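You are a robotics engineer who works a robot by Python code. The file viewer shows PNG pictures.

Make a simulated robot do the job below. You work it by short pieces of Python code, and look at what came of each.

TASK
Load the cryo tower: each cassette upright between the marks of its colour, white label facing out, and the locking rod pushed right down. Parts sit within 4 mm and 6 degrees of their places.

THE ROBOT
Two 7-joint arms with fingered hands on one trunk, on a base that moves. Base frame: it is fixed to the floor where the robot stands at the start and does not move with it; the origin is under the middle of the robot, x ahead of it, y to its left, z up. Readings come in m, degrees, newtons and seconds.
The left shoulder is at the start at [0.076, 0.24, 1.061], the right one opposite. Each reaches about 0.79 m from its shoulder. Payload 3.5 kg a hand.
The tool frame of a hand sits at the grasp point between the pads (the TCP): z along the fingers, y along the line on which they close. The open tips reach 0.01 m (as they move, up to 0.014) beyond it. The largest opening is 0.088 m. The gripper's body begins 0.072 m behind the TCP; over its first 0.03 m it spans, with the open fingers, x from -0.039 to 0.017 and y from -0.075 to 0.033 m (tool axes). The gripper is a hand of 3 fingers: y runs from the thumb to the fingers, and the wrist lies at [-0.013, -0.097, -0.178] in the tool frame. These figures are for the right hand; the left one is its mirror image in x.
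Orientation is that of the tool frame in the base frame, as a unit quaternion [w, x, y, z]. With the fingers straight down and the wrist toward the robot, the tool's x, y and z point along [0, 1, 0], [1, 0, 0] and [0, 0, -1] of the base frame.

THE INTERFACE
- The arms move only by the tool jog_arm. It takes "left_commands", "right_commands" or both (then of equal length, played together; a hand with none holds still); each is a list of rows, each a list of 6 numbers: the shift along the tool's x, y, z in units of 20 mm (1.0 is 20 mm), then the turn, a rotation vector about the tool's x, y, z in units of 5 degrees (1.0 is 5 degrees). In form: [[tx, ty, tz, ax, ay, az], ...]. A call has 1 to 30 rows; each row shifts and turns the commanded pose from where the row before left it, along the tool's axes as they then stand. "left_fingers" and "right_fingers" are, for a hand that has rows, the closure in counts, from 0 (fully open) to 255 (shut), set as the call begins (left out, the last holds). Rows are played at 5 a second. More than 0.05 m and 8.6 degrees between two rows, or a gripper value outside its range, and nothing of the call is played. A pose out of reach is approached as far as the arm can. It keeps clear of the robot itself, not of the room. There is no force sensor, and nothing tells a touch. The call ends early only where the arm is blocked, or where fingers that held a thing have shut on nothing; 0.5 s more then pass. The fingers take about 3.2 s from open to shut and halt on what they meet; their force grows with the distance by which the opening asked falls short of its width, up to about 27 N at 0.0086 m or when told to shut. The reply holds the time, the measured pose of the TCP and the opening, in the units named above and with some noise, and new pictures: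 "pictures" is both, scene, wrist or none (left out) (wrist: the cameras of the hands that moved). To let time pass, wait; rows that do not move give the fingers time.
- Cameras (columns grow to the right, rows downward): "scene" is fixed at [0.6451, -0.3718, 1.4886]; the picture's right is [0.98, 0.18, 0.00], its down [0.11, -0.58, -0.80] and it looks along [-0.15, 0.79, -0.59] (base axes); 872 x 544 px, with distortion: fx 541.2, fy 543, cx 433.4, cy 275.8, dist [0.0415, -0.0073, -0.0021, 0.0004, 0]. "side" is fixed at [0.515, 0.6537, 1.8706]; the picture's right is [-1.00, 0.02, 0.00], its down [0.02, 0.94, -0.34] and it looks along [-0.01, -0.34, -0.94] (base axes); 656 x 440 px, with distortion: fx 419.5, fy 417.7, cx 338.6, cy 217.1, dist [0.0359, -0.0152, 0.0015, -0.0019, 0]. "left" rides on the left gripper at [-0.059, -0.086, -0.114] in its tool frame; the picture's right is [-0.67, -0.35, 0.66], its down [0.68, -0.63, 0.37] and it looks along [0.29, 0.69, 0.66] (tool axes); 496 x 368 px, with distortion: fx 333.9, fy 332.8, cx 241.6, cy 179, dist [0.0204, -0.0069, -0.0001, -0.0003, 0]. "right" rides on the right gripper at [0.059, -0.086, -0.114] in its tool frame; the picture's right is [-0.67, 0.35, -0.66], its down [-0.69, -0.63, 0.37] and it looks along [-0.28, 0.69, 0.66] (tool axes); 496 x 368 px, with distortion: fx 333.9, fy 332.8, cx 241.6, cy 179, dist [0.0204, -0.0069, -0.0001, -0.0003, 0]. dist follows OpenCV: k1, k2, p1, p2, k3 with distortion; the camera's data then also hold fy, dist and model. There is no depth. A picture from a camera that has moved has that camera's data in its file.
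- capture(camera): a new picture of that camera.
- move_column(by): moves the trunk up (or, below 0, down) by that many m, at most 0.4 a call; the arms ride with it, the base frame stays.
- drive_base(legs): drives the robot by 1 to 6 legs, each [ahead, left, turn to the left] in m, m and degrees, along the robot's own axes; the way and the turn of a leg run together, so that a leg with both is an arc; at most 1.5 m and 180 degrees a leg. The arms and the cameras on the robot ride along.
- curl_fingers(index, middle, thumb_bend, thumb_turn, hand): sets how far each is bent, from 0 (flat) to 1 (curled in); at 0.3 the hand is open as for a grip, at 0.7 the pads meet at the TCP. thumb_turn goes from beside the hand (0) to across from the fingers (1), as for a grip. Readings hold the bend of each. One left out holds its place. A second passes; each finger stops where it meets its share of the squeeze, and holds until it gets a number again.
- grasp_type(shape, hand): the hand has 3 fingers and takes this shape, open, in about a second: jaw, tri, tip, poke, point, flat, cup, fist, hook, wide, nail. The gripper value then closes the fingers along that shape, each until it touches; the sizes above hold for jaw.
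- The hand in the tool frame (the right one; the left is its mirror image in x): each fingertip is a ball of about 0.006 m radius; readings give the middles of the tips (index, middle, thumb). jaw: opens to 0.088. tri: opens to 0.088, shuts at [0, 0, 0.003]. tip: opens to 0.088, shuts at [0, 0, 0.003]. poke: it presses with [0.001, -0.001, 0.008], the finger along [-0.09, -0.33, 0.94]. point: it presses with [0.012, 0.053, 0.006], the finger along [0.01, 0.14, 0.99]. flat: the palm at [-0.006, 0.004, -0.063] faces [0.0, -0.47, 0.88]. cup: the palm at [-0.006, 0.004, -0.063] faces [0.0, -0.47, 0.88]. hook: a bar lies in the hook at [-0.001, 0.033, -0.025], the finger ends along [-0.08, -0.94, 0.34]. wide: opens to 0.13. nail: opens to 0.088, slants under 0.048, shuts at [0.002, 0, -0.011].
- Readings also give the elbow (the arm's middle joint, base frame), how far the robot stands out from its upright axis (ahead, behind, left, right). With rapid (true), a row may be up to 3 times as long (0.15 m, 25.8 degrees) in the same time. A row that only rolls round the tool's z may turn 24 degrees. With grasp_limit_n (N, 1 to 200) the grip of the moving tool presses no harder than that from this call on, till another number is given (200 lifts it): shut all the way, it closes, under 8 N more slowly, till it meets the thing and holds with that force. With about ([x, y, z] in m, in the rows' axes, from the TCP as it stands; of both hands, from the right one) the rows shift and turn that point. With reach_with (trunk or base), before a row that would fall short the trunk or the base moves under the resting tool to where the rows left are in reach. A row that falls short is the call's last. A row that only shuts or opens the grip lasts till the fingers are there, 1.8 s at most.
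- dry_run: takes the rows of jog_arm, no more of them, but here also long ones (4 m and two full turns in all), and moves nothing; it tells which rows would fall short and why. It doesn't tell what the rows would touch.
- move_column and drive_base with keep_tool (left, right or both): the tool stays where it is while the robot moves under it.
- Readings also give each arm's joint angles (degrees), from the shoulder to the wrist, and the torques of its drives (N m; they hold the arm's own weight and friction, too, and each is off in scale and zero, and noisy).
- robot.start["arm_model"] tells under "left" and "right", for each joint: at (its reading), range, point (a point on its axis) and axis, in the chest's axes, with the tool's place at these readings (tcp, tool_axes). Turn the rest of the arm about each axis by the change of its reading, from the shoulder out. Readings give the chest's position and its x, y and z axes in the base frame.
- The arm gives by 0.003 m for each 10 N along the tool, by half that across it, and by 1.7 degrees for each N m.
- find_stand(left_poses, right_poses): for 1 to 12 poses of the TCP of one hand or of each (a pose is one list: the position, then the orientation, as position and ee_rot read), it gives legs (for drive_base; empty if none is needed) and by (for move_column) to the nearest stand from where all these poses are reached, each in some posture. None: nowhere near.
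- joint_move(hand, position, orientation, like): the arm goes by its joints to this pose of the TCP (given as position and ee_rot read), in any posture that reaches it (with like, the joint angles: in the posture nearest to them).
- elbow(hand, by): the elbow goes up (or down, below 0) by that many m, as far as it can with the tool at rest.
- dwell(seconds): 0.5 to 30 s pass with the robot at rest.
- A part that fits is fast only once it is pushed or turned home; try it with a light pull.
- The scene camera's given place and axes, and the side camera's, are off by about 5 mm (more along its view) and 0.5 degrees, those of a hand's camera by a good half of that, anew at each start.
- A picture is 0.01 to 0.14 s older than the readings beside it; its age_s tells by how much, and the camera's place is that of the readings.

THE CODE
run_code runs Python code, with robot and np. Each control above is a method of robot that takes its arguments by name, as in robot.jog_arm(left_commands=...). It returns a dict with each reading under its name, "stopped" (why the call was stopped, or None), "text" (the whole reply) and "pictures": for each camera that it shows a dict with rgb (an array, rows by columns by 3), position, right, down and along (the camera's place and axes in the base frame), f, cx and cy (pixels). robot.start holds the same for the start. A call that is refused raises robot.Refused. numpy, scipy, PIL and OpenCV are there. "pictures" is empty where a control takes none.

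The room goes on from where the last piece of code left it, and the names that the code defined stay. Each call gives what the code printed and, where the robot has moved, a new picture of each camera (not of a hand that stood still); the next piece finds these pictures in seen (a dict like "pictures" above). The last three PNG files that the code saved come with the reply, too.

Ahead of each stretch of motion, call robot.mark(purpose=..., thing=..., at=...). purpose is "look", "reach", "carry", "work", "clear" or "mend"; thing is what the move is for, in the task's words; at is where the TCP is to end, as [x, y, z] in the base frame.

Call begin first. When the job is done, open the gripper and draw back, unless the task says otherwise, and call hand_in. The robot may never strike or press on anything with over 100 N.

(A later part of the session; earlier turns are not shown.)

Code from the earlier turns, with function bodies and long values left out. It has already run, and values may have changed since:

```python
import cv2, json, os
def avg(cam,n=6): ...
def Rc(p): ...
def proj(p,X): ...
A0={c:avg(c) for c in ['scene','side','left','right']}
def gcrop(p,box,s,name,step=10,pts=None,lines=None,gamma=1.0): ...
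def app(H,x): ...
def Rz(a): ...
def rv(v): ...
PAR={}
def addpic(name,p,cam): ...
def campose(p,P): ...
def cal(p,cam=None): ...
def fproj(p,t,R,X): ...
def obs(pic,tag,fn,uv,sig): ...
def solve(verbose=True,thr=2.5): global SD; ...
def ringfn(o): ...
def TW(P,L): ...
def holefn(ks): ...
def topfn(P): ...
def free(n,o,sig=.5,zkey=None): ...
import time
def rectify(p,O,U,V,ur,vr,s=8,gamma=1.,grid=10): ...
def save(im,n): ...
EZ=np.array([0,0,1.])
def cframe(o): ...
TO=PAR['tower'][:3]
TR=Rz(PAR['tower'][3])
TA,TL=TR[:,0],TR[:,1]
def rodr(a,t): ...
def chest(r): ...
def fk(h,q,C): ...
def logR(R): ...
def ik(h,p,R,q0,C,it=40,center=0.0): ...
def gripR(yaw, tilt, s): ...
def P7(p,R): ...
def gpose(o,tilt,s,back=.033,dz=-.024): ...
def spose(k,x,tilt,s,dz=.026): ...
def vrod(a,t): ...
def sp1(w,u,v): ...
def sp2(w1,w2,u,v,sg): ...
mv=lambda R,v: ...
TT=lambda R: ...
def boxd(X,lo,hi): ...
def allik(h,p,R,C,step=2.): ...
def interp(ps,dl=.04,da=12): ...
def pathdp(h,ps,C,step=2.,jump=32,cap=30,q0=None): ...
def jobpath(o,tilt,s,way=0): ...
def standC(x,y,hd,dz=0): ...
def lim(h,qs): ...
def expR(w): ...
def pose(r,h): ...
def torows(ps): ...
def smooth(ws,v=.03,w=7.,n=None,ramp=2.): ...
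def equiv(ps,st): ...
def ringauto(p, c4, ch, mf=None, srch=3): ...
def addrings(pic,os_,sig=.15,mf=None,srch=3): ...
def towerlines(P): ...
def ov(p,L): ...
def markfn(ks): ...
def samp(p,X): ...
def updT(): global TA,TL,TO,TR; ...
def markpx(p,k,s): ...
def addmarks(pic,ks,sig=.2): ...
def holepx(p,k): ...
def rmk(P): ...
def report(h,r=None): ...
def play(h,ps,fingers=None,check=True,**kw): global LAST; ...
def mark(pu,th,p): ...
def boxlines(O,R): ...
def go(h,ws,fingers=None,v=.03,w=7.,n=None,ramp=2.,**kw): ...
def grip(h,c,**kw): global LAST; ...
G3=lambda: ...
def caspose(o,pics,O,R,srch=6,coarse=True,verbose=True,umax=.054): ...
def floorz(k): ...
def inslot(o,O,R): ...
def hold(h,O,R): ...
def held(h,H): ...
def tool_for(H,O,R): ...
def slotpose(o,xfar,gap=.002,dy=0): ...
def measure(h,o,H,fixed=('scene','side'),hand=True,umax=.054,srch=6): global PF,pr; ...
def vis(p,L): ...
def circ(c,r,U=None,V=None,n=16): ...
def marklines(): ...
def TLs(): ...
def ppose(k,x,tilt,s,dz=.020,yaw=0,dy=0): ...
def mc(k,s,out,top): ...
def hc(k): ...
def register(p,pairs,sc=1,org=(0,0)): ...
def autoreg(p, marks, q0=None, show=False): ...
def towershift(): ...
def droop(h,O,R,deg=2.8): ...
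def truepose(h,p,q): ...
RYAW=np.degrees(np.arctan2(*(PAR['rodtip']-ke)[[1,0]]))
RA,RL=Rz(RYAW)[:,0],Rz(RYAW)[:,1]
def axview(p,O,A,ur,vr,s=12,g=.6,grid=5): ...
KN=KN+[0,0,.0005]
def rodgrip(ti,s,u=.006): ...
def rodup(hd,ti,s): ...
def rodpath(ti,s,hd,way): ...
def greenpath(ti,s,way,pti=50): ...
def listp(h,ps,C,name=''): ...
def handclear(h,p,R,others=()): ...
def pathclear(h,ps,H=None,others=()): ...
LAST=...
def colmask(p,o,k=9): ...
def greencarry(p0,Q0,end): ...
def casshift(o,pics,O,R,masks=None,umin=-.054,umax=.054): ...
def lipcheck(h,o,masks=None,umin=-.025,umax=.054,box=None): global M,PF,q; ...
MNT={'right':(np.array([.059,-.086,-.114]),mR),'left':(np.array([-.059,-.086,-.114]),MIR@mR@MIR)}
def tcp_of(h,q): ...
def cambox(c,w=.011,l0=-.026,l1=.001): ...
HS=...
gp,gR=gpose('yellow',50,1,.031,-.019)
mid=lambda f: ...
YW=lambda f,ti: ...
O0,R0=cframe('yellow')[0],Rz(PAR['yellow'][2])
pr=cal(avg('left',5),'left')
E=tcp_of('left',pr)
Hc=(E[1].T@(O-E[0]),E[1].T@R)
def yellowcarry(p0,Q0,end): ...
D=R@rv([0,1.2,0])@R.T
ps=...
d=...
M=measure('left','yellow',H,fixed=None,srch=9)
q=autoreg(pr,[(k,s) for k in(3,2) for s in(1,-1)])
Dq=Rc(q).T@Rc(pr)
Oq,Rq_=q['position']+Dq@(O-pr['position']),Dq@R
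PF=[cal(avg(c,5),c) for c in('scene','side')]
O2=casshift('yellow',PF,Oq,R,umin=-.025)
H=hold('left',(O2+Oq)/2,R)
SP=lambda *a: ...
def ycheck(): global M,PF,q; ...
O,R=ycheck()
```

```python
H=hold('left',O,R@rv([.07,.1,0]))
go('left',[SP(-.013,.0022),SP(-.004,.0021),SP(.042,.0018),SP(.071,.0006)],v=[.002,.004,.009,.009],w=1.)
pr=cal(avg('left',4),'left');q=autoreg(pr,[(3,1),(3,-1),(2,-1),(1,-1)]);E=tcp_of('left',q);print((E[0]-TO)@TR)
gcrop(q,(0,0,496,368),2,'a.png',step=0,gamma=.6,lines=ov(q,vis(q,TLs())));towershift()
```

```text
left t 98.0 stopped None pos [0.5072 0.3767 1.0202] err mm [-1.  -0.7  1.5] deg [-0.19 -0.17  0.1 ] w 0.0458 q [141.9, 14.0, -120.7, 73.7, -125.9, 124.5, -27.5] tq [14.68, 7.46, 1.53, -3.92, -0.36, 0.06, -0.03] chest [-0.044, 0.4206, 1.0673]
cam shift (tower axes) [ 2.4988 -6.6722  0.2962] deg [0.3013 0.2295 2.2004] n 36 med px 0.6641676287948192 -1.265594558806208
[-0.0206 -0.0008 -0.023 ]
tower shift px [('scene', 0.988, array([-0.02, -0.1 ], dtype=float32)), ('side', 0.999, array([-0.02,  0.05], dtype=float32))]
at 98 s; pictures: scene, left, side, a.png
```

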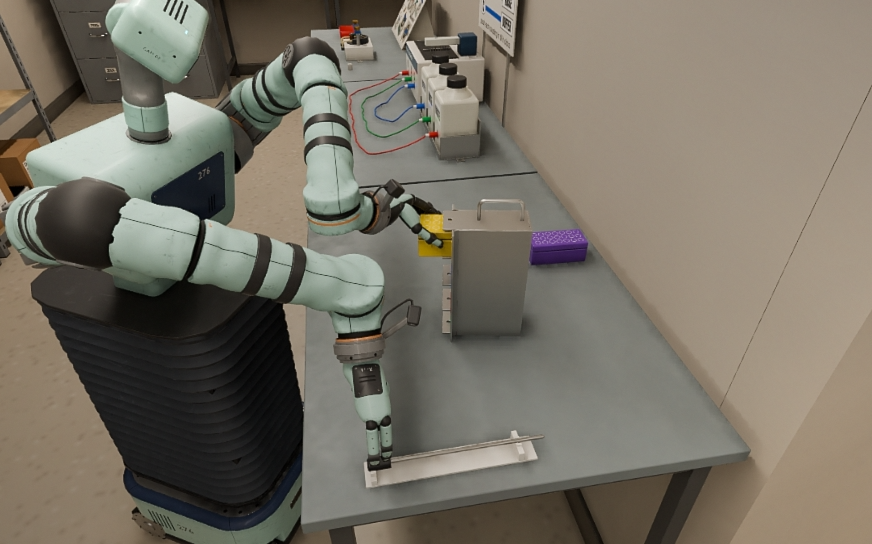

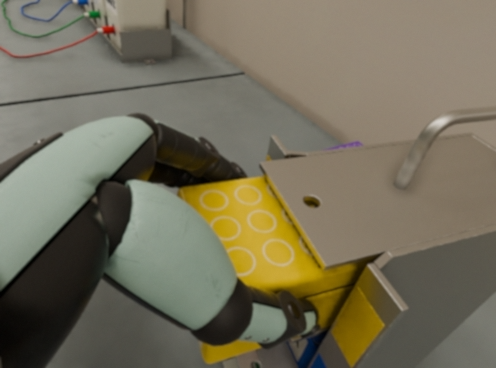

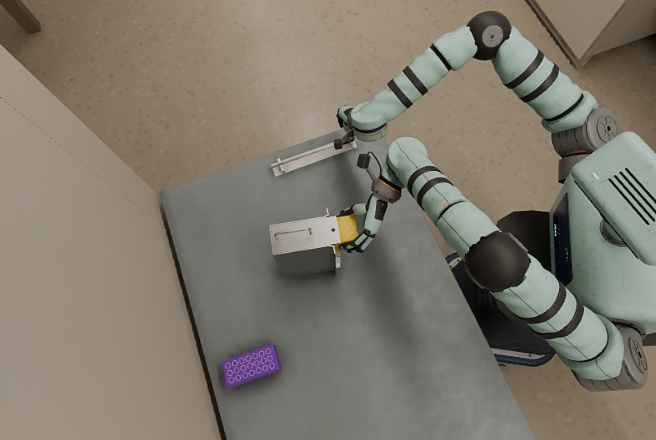

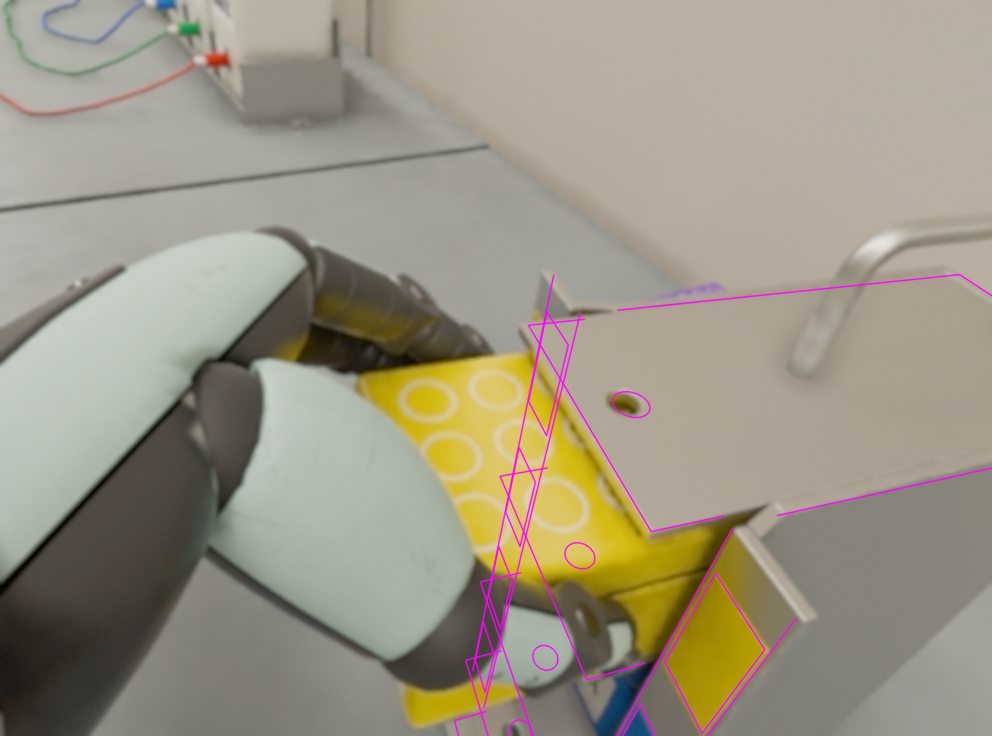

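```python
tf=topfn(PAR)
q=register(pr,[(tf[1],(520,327)),(tf[0],(652,533)),(hc(4),(625,403)),(tf[3],(950,268)),(mc(3,-1,-1,1),(716,568)),(mc(3,-1,1,1),(770,651)),(mc(3,-1,1,-1),(705,734)),(mc(3,-1,-1,-1),(661,663))],2)
E=tcp_of('left',q);print((E[0]-TO)@TR);E=(E[0],pose(LAST,'left')[1])
p0=ppose(3,-.074,52,1,.029);p1=ppose(3,-.069,52,1,.022,dy=-.004);p2=ppose(3,-.0066,52,1,.022,dy=-.004)
ps1=smooth([E,p0],v=.016);ps2=smooth([p0,p1],n=6)+smooth([p1,p2],v=.007,ramp=3)[1:]
d=robot.dry_run(left_commands=torows(ps1+ps2[1:]))['text'];assert d.startswith('every'),d
mark('work','yellow cassette',p2[0])
grip('left',48);play('left',ps1);play('left',ps2,fingers=210);print(LAST['left_fingertips'])
pr=cal(avg('left',4),'left');q=autoreg(pr,[(3,-1),(2,-1),(1,-1)]);E=tcp_of('left',q);print((E[0]-TO)@TR)
save(rectify(q,np.r_[TO[:2],floorz(3)],-TL,TA,(-45,45),(-20,20),12,.6,5),'b.png')
gcrop(q,(0,0,496,368),3,'a.png',step=0,gamma=.6,lines=ov(q,vis(q,TLs())));towershift()
```

```text
cam shift (tower axes) [ 1.788  -3.9536 -1.261 ] deg [0.315  0.1149 0.6505] rms px 0.9908224818633501
[-0.0188  0.0006 -0.0244]
left t 99.4 stopped None pos [0.5076 0.3769 1.0197] err mm [-0.6 -0.5  1. ] deg [-0.19 -0.17  0.1 ] w 0.0713 q [141.9, 14.0, -120.7, 73.8, -126.0, 124.5, -27.4] tq [15.75, 7.1, 1.77, -4.55, -0.48, 0.13, -0.05] chest [-0.0435, 0.4207, 1.0672]
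[[-0.0035, 0.0412, 0.0039], [0.0092, 0.0408, 0.0031], [0.0005, -0.0429, 0.0022]]
left t 101.1 stopped None pos [0.4532 0.3673 1.0182] err mm [2.  1.4 1.2] deg [ 0.42  0.29 -0.14] w 0.0708 q [145.2, 13.8, -116.6, 82.9, -125.8, 129.7, -22.7] tq [15.08, 6.86, 1.85, -4.46, -0.34, 0.29, -0.06] chest [-0.0437, 0.4207, 1.0675]
left t 106.1 stopped None pos [0.5215 0.3721 1.0101] err mm [3.  0.  0.1] deg [0.58 0.2  0.06] w 0.0142 q [139.7, 12.5, -121.2, 70.1, -127.0, 123.7, -28.9] tq [16.68, 6.78, 1.6, -4.89, -0.5, 0.03, -0.06] chest [-0.0437, 0.4208, 1.0675]
[[-0.0048, 0.0132, 0.0024], [0.0089, 0.0134, 0.0029], [-0.0006, -0.0139, 0.003]]
cam shift (tower axes) [ 0.6264 -2.6541 -1.6201] deg [0.3826 0.0002 0.064 ] n 33 med px 0.1327257446820153 -0.165143868769507
[-0.0058 -0.0044 -0.0338]
tower shift px [('scene', 0.983, array([-0.01, -0.07], dtype=float32)), ('side', 0.999, array([-0.02,  0.06], dtype=float32))]
at 106 s; pictures: scene, left, side, b.png, a.png
```

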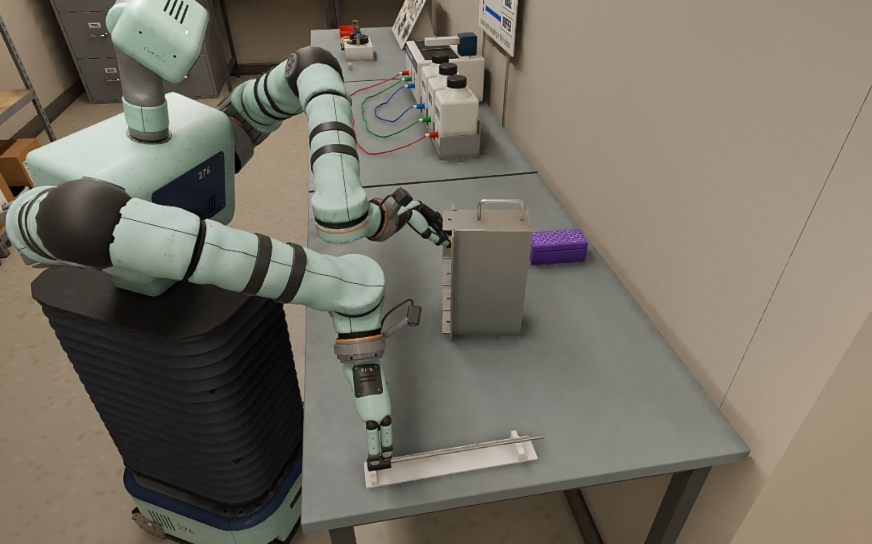

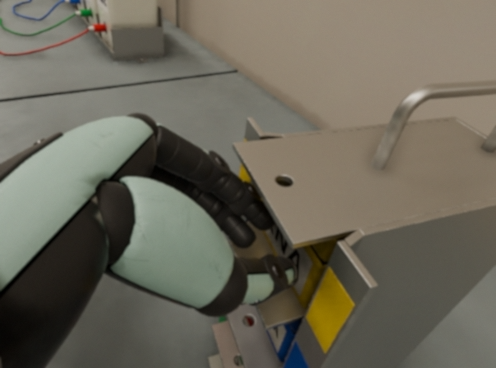

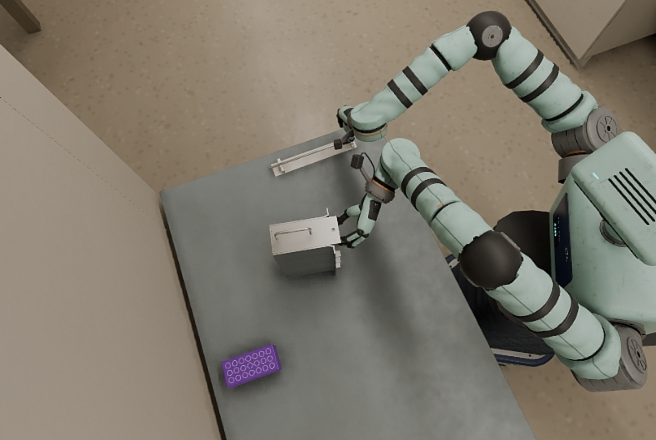

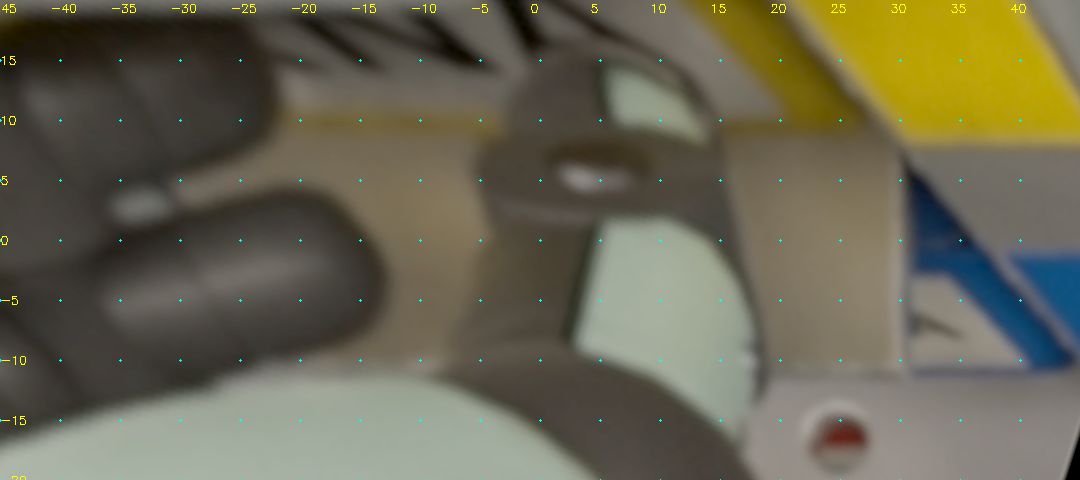

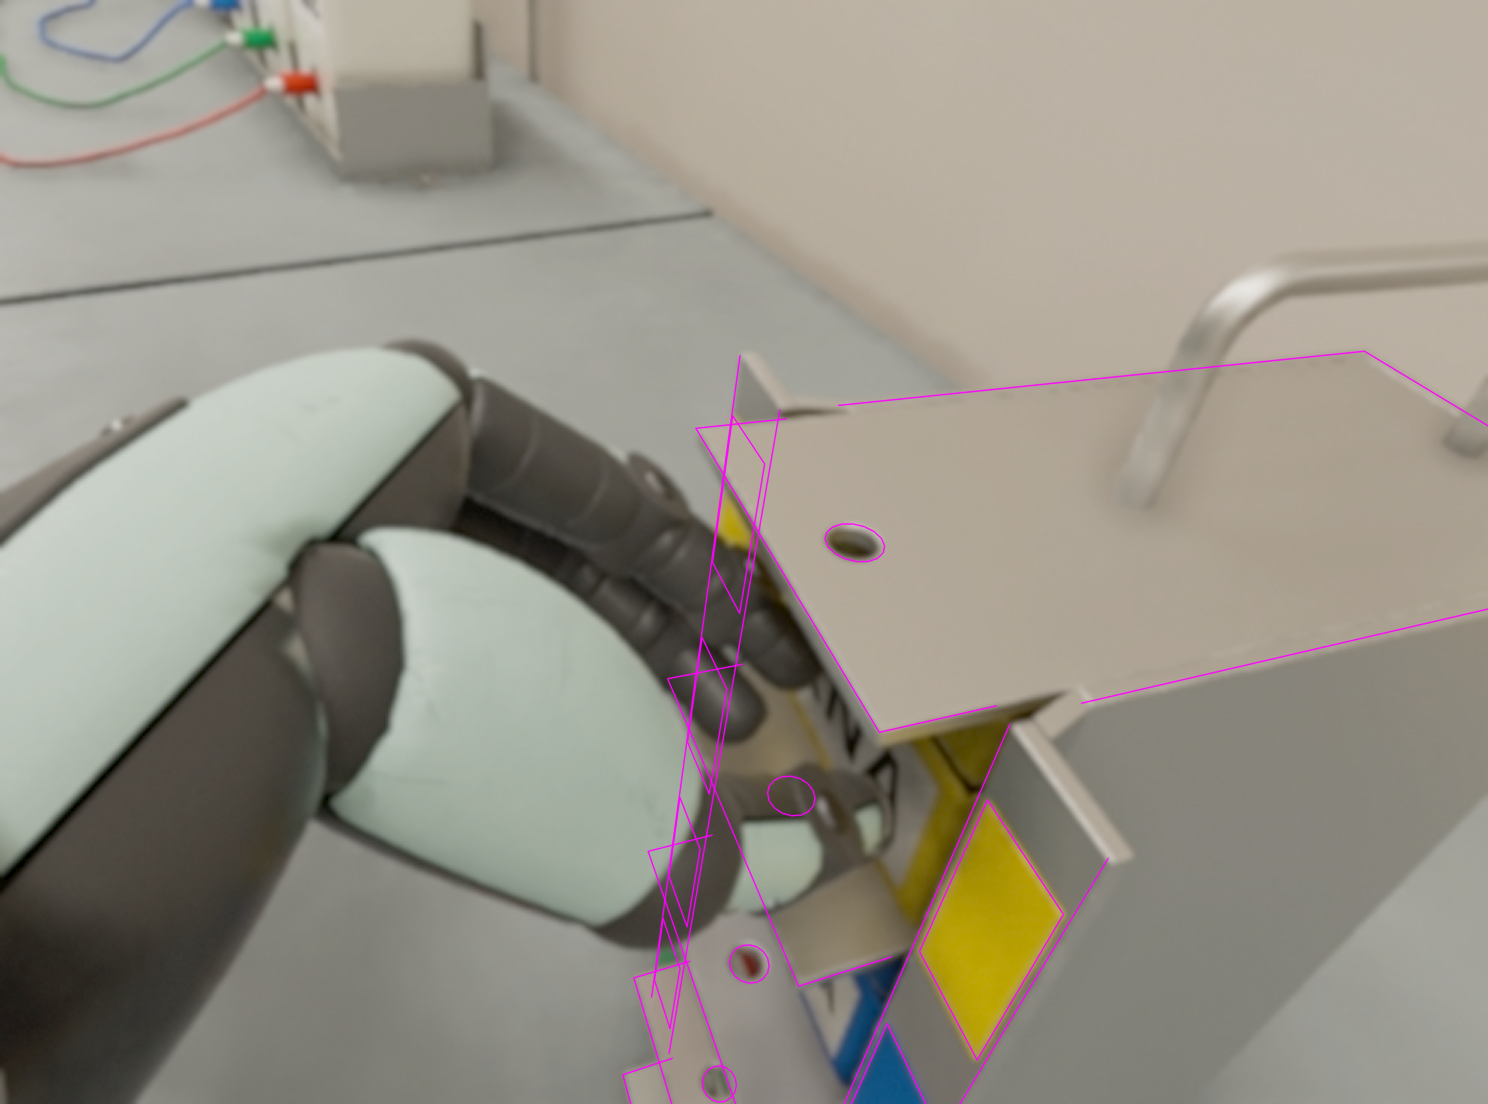

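```python
C1=chest(LAST);qLn=np.array(LAST['left_joint angles']);HD=25
freeL=np.ones((368,496),np.uint8);cv2.fillPoly(freeL,[np.array([(0,145),(60,115),(140,100),(235,135),(262,175),(255,260),(320,295),(360,350),(360,368),(0,368)])],0)
def spheres(h,p,R): return p+(HS[:,:3]*([1,1,1] if h=='right' else[-1,1,1]))@R.T
HOLE=hc(4);RU=rodup(HD,0,-1)
RS=np.vstack([spheres('right',HOLE+[0,0,z],RU) for z in np.arange(.01,.3,.02)]+[spheres('right',HOLE+[0,0,.06]-.06*RU[:,2],RU)]);RR=np.tile(HS[:,3],len(RS)//len(HS))
rng=np.random.default_rng(0);best=[];zs=np.arange(-.22,.26,.02);pl=A0['left'];t=time.time()
while time.time()-t<40:
    cpos=rng.uniform([.2,.48,1.0],[.42,.72,1.35]);Q=expR(rng.normal(0,.35,3))@gripR(-95,45,1)
    Rcam=MNT['left'][1]@Q.T;X=HOLE+zs[:,None]*EZ
    if (((X-cpos)@Rcam[2])<.05).any(): continue
    uv=np.round(fproj(pl,cpos,Rcam,X)).astype(int);ok=(uv>=8).all(1)&(uv<[488,360]).all(1);ok[ok]=freeL[uv[ok,1],uv[ok,0]]>0
    if not ok[5:20].all(): continue
    p=cpos-Q@MNT['left'][0];cl=(np.linalg.norm(spheres('left',p,Q)[:,None]-RS[None],axis=2)-HS[:,3:]-RR).min()
    if cl<.045 or handclear('left',p,Q)['tower'][0]<.06: continue
    Qs,Mg=allik('left',p,Q,C1,2.);sel=(Qs[:,5]>0)&(Qs[:,2]<-50)&(Qs[:,4]<0)
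    if not sel.any(): continue
    j=np.argmax(Mg[sel]);az=np.degrees(np.arctan2(*(cpos-HOLE)[[1,0]]))
    best.append((min(Mg[sel][j],12)+(az-99)*.4+ok.sum()*.7-60*np.linalg.norm(cpos-HOLE),p,Q,cpos,az,Mg[sel][j],cl,zs[ok][[0,-1]],Qs[sel][j]))
best.sort(key=lambda b:-b[0]);print(len(best))
for b in best[:8]: print(round(b[0],1),b[1],'cam',b[3],'az %.0f m %.0f cl %.3f'%b[4:7],b[7],np.round(b[8]),'turn %.0f'%np.degrees(np.linalg.norm(logR(b[2]@E[1].T))))
```

```text
5225
29.1 [0.339  0.4739 1.1975] cam [0.2093 0.4848 1.2807] az 161 m 17 cl 0.091 [-0.22  0.24] [ 125.   80.  -50.  127. -118.   99. -147.] turn 126
28.9 [0.405  0.4885 1.1451] cam [0.2838 0.4851 1.2408] az 156 m 21 cl 0.048 [-0.22  0.16] [ 113.   79.  -52.  123. -125.   98. -148.] turn 122
28.6 [0.4433 0.4934 1.1508] cam [0.3108 0.4929 1.2302] az 152 m 19 cl 0.045 [-0.22  0.16] [ 107.   82.  -51.  125. -133.   86. -135.] turn 112
28.1 [0.407  0.4962 1.2277] cam [0.2808 0.4842 1.3162] az 156 m 15 cl 0.051 [-0.22  0.22] [ 153.   79.  -90.  110. -107.   89. -157.] turn 125
28.1 [0.3803 0.5024 1.202 ] cam [0.2509 0.4951 1.2862] az 157 m 22 cl 0.077 [-0.22  0.22] [ 125.   82.  -54.  122. -123.  102. -150.] turn 120
28.0 [0.4278 0.5005 1.1567] cam [0.2982 0.4955 1.2407] az 152 m 17 cl 0.058 [-0.22  0.16] [ 109.   84.  -50.  127. -132.   89. -129.] turn 107
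27.8 [0.4308 0.489  1.2234] cam [0.3095 0.4854 1.319 ] az 153 m 30 cl 0.049 [-0.22  0.22] [ 119.   78.  -51.  114. -127.   98. -134.] turn 103
27.8 [0.3575 0.493  1.1976] cam [0.2432 0.4824 1.301 ] az 160 m 13 cl 0.099 [-0.22  0.2 ] [ 125.   84.  -52.  131. -127.  105. -110.] turn 91
at 106 s; pictures: none, as the robot has not moved
```

```python
def sight(c,X,zt):
    Sx=spheres('right',HOLE+[0,0,zt],RU);u=(X-c)/np.linalg.norm(X-c);return (np.linalg.norm(np.cross(Sx-c,u),axis=1)-HS[:,3]).min()
cand=[b for b in best if b[6]>.085 and b[5]>14 and np.degrees(np.linalg.norm(logR(b[2]@E[1].T)))<95 and sight(b[3],HOLE+[0,0,.08],.235)>0]
p0,Q0=E
for b in cand[:8]:
    m=lambda f:expR(f*logR(b[2]@Q0.T))@Q0
    ps=smooth([(p0,Q0),(p0-.042*TA+.003*TL+.005*EZ,m(.01)),(b[1]*.5+p0*.5+[-.005,-.02,0],m(.42)),(b[1],b[2])],v=[.018,.03,.03])
    v,qs=pathdp('left',ps,C1,step=1,jump=30,q0=qLn)
    print(round(b[0],1),b[1],'cam',b[3],'az %.0f m %.0f cl %.3f'%b[4:7],b[7],np.round(b[8]),'sight',[round(sight(b[3],HOLE,z),3) for z in(.235,.18,.12,.06,.01)],'path',round(v),robot.dry_run(left_commands=torows(ps))['text'][:60])
```

```text
26.5 [0.3862 0.5127 1.1924] cam [0.2655 0.498  1.2878] az 155 m 14 cl 0.094 [-0.22  0.18] [ 119.   86.  -51.  130. -129.  102. -119.] sight [np.float64(0.123), np.float64(0.083), np.float64(0.041), np.float64(0.01), np.float64(0.015)] path 12 every row is in reach
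left fingertips at the last pose, as n
26.4 [0.3803 0.5144 1.2252] cam [0.259  0.5001 1.3198] az 155 m 18 cl 0.100 [-0.22  0.22] [ 125.   86.  -52.  126. -128.  104. -120.] sight [np.float64(0.114), np.float64(0.075), np.float64(0.036), np.float64(0.009), np.float64(0.017)] path 15 every row is in reach
left fingertips at the last pose, as n
26.4 [0.3882 0.5186 1.2325] cam [0.2708 0.4962 1.3305] az 155 m 20 cl 0.103 [-0.22  0.22] [ 125.   84.  -51.  124. -133.  112. -119.] sight [np.float64(0.106), np.float64(0.069), np.float64(0.032), np.float64(0.008), np.float64(0.018)] path 17 every row is in reach
left fingertips at the last pose, as n
26.1 [0.3721 0.4982 1.2139] cam [0.2756 0.49   1.3342] az 156 m 22 cl 0.094 [-0.22  0.2 ] [ 125.   83.  -52.  122. -122.  108. -111.] sight [np.float64(0.102), np.float64(0.066), np.float64(0.029), np.float64(0.008), np.float64(0.019)] path 18 every row is in reach
left fingertips at the last pose, as n
25.9 [0.3927 0.518  1.2397] cam [0.2825 0.4943 1.3453] az 154 m 25 cl 0.101 [-0.22  0.22] [ 125.   81.  -50.  119. -134.  116. -122.] sight [np.float64(0.097), np.float64(0.062), np.float64(0.028), np.float64(0.007), np.float64(0.02)] path 18 every row is in reach
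left fingertips at the last pose, as n
25.5 [0.3205 0.502  1.2147] cam [0.2182 0.4833 1.3289] az 161 m 15 cl 0.135 [-0.22  0.18] [ 131.   82.  -50.  129. -124.  119. -113.] sight [np.float64(0.118), np.float64(0.077), np.float64(0.035), np.float64(0.01), np.float64(0.019)] path 2 every row is in reach
left fingertips at the last pose, as n
25.4 [0.4455 0.5168 1.2093] cam [0.3395 0.4972 1.32  ] az 147 m 30 cl 0.088 [-0.22  0.2 ] [ 117.   80.  -51.  114. -132.  106. -123.] sight [np.float64(0.091), np.float64(0.059), np.float64(0.022), np.float64(0.002), np.float64(0.02)] path 19 every row is in reach
left fingertips at the last pose, as n
25.3 [0.3338 0.5002 1.2355] cam [0.2222 0.5054 1.3422] az 157 m 15 cl 0.122 [-0.22  0.24] [ 129.   88.  -50.  129. -118.  101. -106.] sight [np.float64(0.117), np.float64(0.077), np.float64(0.036), np.float64(0.011), np.float64(0.017)] path 12 every row is in reach
left fingertips at the last pose, as n
at 106 s; pictures: scene, side
```

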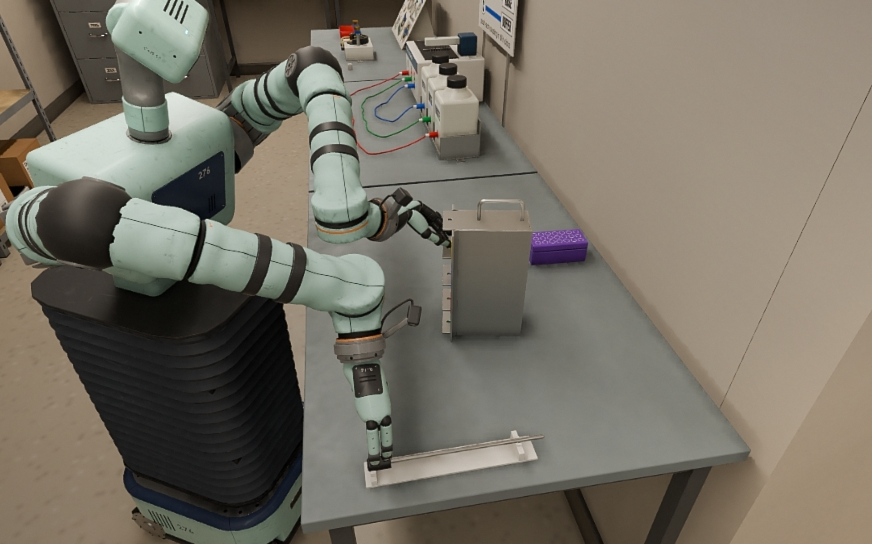

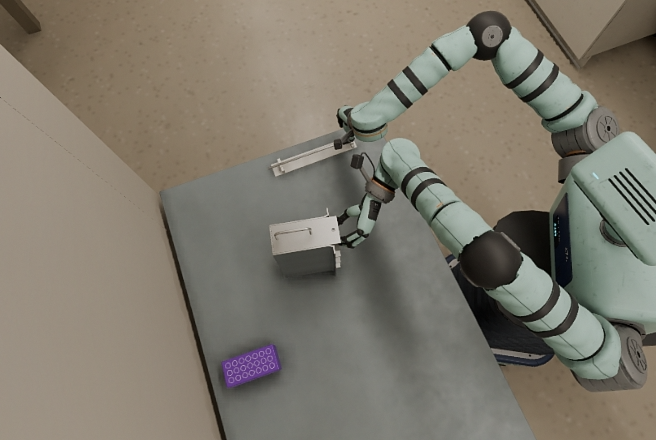

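```python
b=cand[2];m=lambda f:expR(f*logR(b[2]@Q0.T))@Q0
ps=smooth([(p0,Q0),(p0-.042*TA+.003*TL+.005*EZ,m(.01)),(b[1]*.5+p0*.5+[-.005,-.02,0],m(.42)),(b[1],b[2])],v=[.018,.03,.03]);pathclear('left',ps[4:])
mark('clear','yellow cassette',b[1]);play('left',ps,fingers=0)
PL0=cal(avg('left',10),'left');QL0=autoreg(PL0,[(k,1) for k in range(4)]+[(k,-1) for k in range(4)])
u=proj(QL0,HOLE)[0].astype(int);print(u)
gcrop(QL0,(max(u[0]-70,0),max(u[1]-70,0),min(u[0]+110,496),min(u[1]+130,368)),6,'a.png',step=0,gamma=.7,lines=ov(QL0,TLs()))
pr=cal(avg('right',6),'right');gcrop(pr,(110,190,270,340),8,'b.png',gamma=.6)
BG={'left':QL0,'scene':cal(avg('scene',10),'scene'),'side':cal(avg('side',10),'side')};towershift()
```

```text
{'tower': (28.6, 'row0', 0), 'table': (179.9, 'row0', 1), 'wall': (384.3, 'row6', 0)}
left t 110.4 stopped None pos [0.3878 0.5252 1.2326] err mm [-0.4  6.6  0.1] deg [-0.44 -0.26 -0.22] w 0.0832 q [152.8, 89.5, -85.6, 125.3, -120.8, 93.1, -109.2] tq [8.02, -3.39, 2.79, -4.48, -0.54, -0.29, -0.02] chest [-0.0445, 0.4236, 1.0678]
cam shift (tower axes) [ 2.4697 -2.1278 -2.892 ] deg [-0.0365  0.0084  0.1385] n 168 med px 0.15388762640546352 0.2698155378724179
[440 244]
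tower shift px [('scene', 0.985, array([-0.05, -0.06], dtype=float32)), ('side', 0.999, array([-0.,  0.], dtype=float32))]
at 110 s; pictures: scene, left, side, a.png, b.png
```

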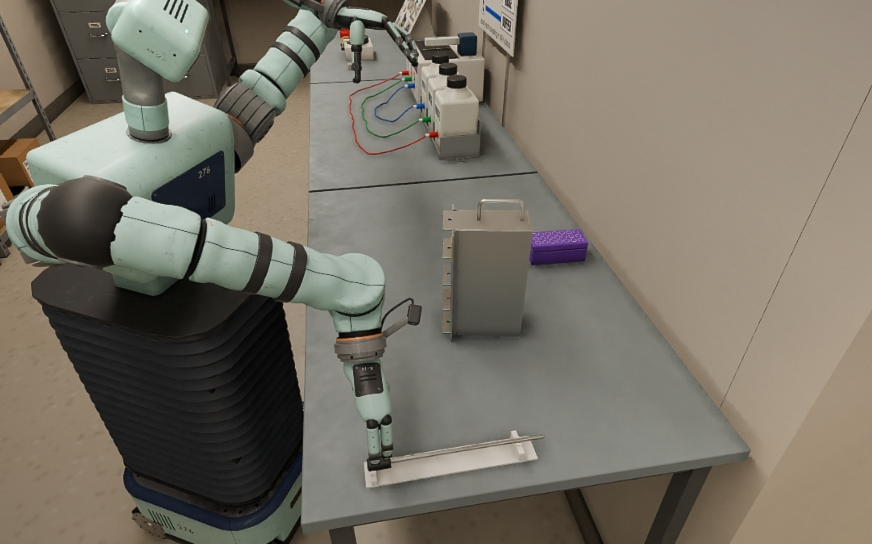

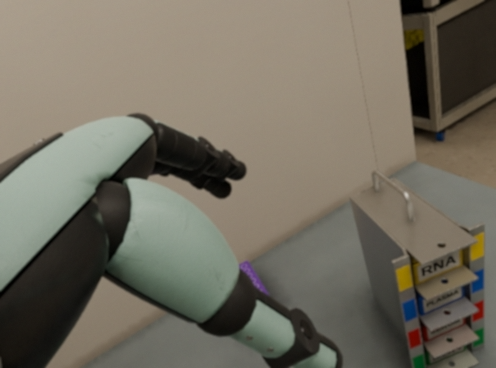

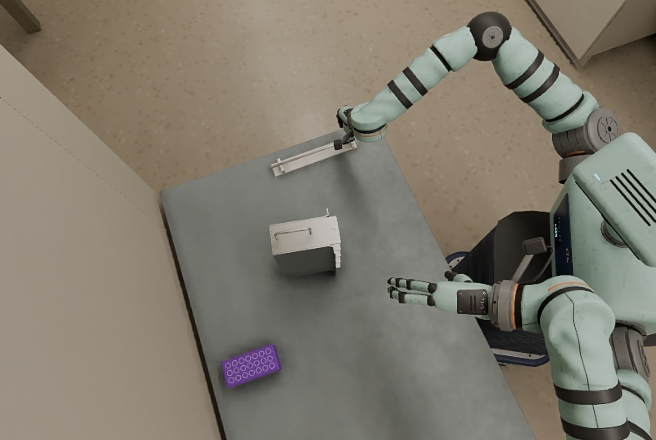

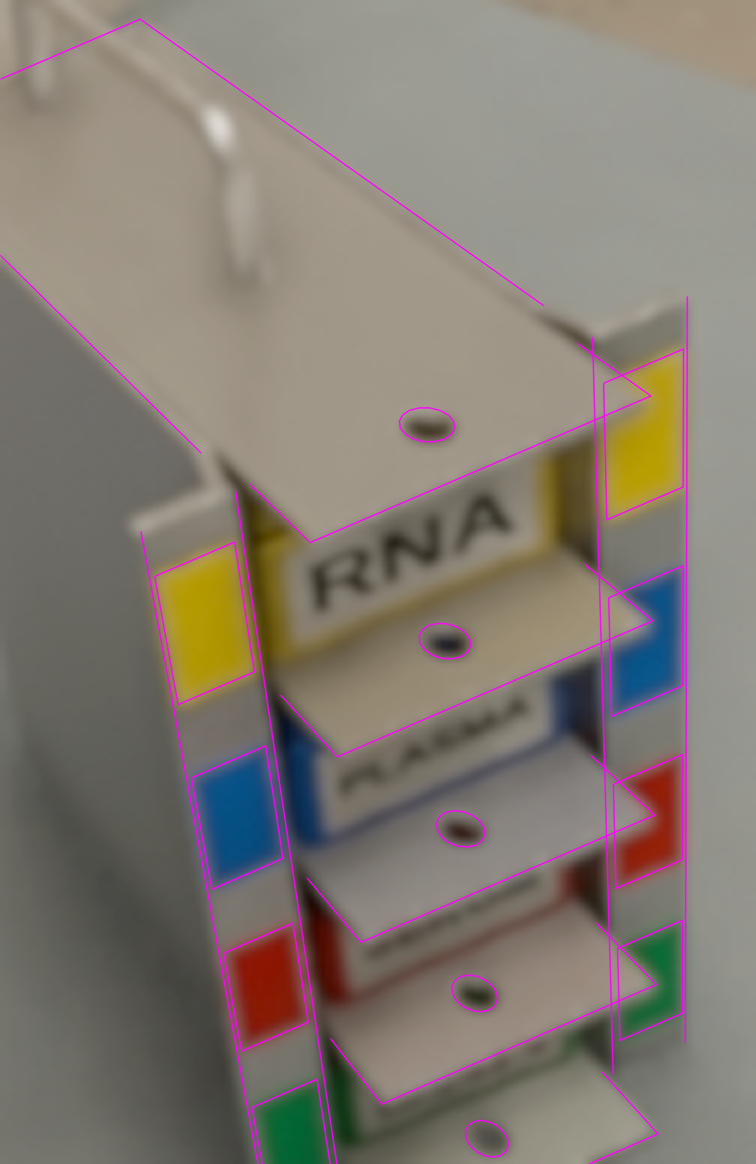

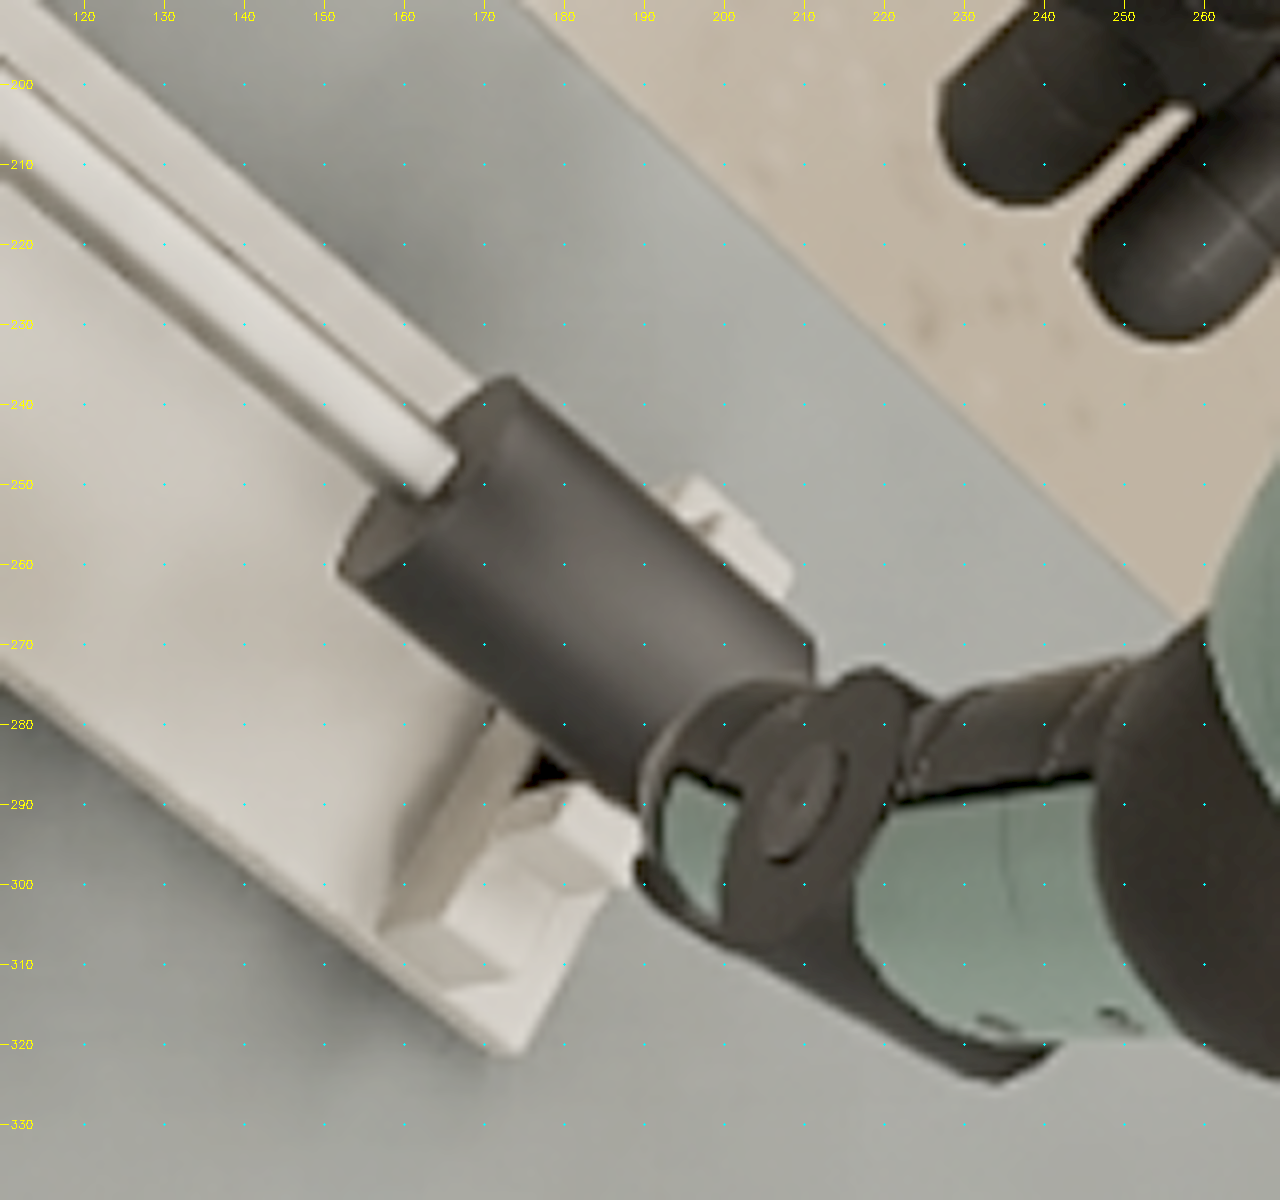

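```python
ps_=BG['scene'];KB=KN+.0155*RA
print('pred knob face',proj(pr,KB),'rest',proj(pr,np.r_[PAR['rest_nl'],PAR['zrest']]))
E=tcp_of('right',pr);print('cam tcp',(E[0]-KN)@Rz(RYAW),'reading',(pose(LAST,'right')[0]-KN)@Rz(RYAW),np.degrees(logR(E[1]@gripR(RYAW,0,-1).T))@Rz(RYAW))
tp2=E[0]+np.array(LAST['right_fingertips'])@E[1].T;print(proj(pr,tp2),proj(ps_,tp2),proj(BG['side'],tp2))
gcrop(ps_,(350,410,410,490),15,'a.png',step=5,gamma=.6,pts=proj(ps_,tp2))
def rodlines(B,A,L=.222):
    U=np.cross(A,[0,1,0.3]);U/=np.linalg.norm(U);V=np.cross(A,U)
    return circ(B,.009,U,V)+circ(B-.032*A,.009,U,V)+circ(B,.003,U,V)+circ(B+.05*A,.003,U,V)+circ(B+.1*A,.003,U,V)
gcrop(pr,(0,70,300,340),4,'b.png',step=20,gamma=.7,lines=ov(pr,rodlines(KB,RA)),pts=proj(pr,np.vstack([tp2,np.r_[PAR['rest_nl'],PAR['zrest']]])))
```

```text
pred knob face [[167.1983 246.184 ]] rest [[176.9409 319.2466]]
cam tcp [0.0057 0.0028 0.0485] reading [0.0044 0.0037 0.0482] [ 0.2087  0.2609 -0.657 ]
[[237.5049 202.3178]
 [256.433  219.3208]
 [206.9794 287.4631]] [[386.4278 453.9354]
 [375.4898 455.0082]
 [378.7739 423.1429]] [[340.6929 125.9273]
 [345.5372 124.0576]
 [349.3909 139.6236]]
at 110 s; pictures: a.png, b.png
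```

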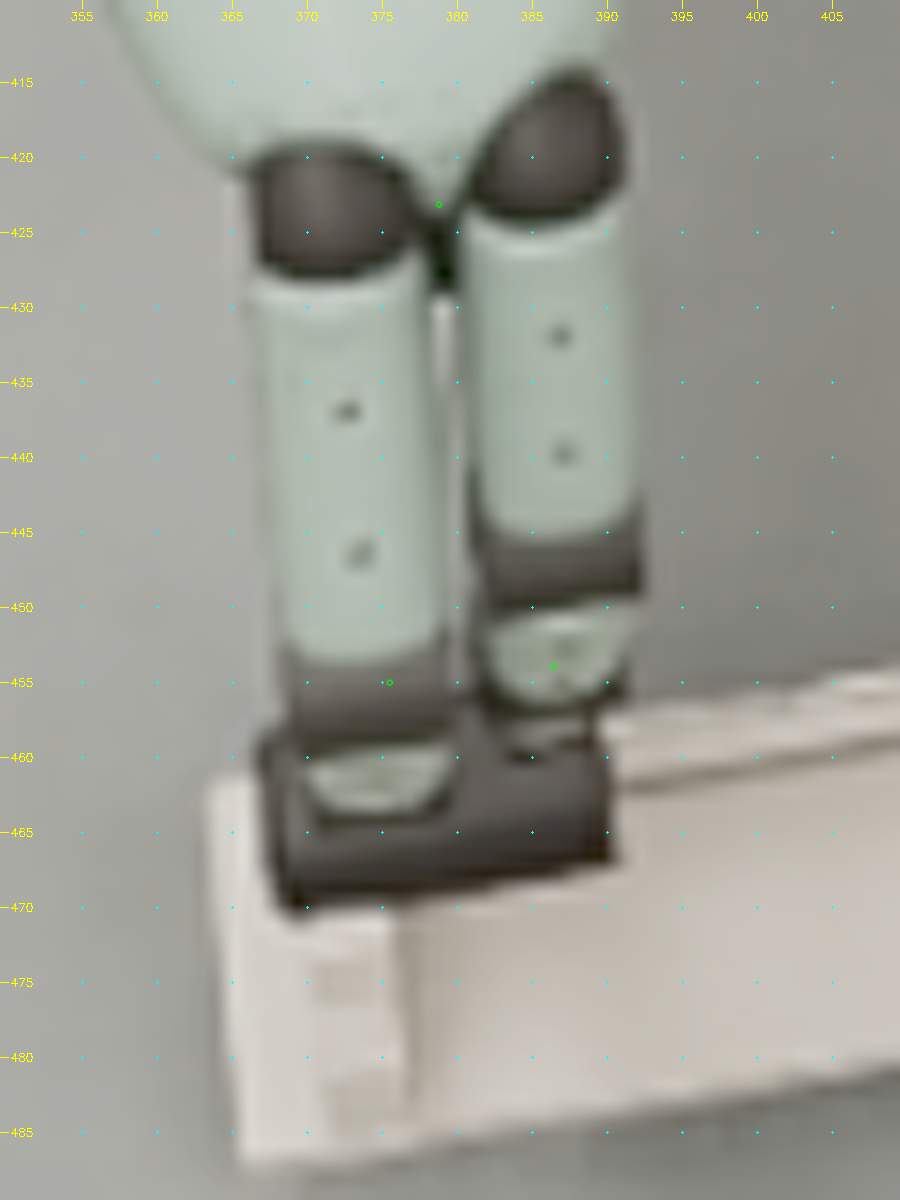

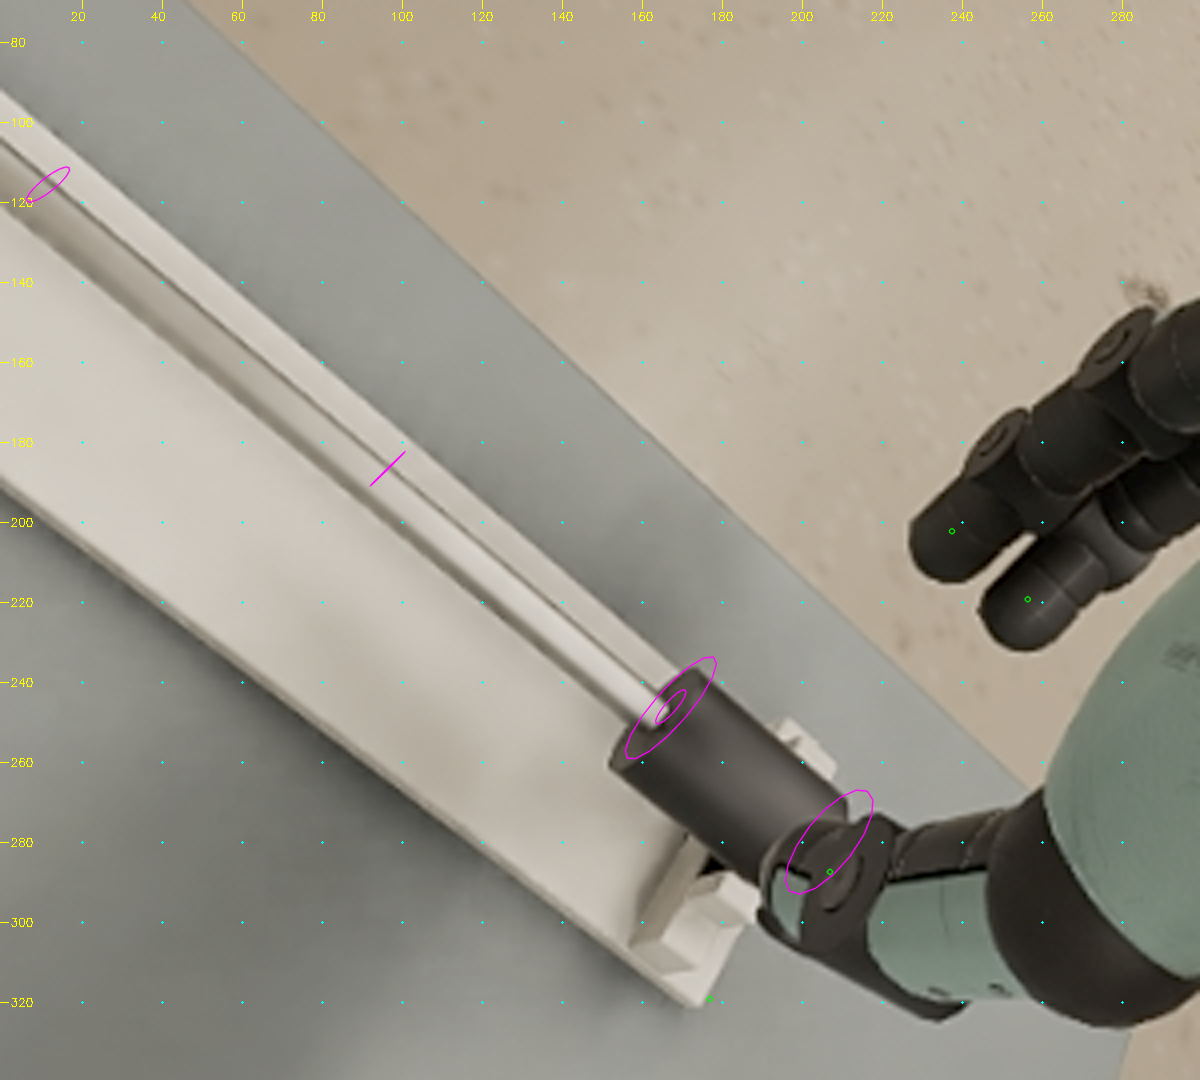

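```python
KN=KN+.0007*RL-.0011*EZ;KB=KN+.0155*RA;RR_=Rz(RYAW)
E=(KN+RR_@[.0042,.0006,.0503],E[1]);rg=(KN+RR_@[.008,0,.0037],gripR(RYAW,0,-1))
mark('reach','locking rod',rg[0]);play('right',smooth([E,rg],v=.012))
pr=cal(avg('right',6),'right');ps_=cal(avg('scene',6),'scene');pd=cal(avg('side',6),'side')
E=tcp_of('right',pr);print('cam tcp',(E[0]-KN)@RR_,'reading',(pose(LAST,'right')[0]-KN)@RR_,LAST['right_fingertips'])
tp2=E[0]+np.array(LAST['right_fingertips'])@E[1].T;print(proj(pr,tp2),proj(ps_,tp2),proj(pd,tp2),proj(pr,KB),proj(pr,np.r_[PAR['rest_nl'],PAR['zrest']]))
gcrop(ps_,(355,430,415,500),15,'a.png',step=5,gamma=.7,pts=proj(ps_,tp2),lines=ov(ps_,rodlines(KB,RA)))
gcrop(pr,(150,160,310,340),7,'b.png',gamma=.6,pts=proj(pr,np.vstack([tp2,KB,np.r_[PAR['rest_nl'],PAR['zrest']]])))
gcrop(pd,(320,105,390,165),15,'c.png',step=5,gamma=.7,pts=proj(pd,tp2),lines=ov(pd,cambox(pr,.007)))
```

```text
right t 111.9 stopped None pos [0.4922 0.0512 0.8467] err mm [ 1.8  1.7 -1.2] deg [ 0.23  0.04 -0.23] w 0.0353 q [120.6, 52.6, -125.7, 86.1, -121.6, 80.1, -83.1] tq [14.12, 2.86, 4.2, -2.24, -0.24, -0.02, 0.08] chest [-0.0444, 0.4235, 1.0678]
cam tcp [0.0105 0.0002 0.0027] reading [0.0103 0.0009 0.0025] [[0.005, 0.0237, 0.004], [-0.0091, 0.0236, 0.0029], [-0.0003, -0.0254, 0.0022]]
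[[237.5049 202.3178]
 [256.433  219.3208]
 [206.9794 287.4631]] [[392.2531 476.0153]
 [381.7421 477.2383]
 [384.244  445.2982]] [[338.7518 135.105 ]
 [343.3989 133.2697]
 [347.2478 148.355 ]] [[221.3654 234.8501]] [[231.0246 320.9101]]
at 112 s; pictures: scene, right, side, a.png, b.png, c.png
```

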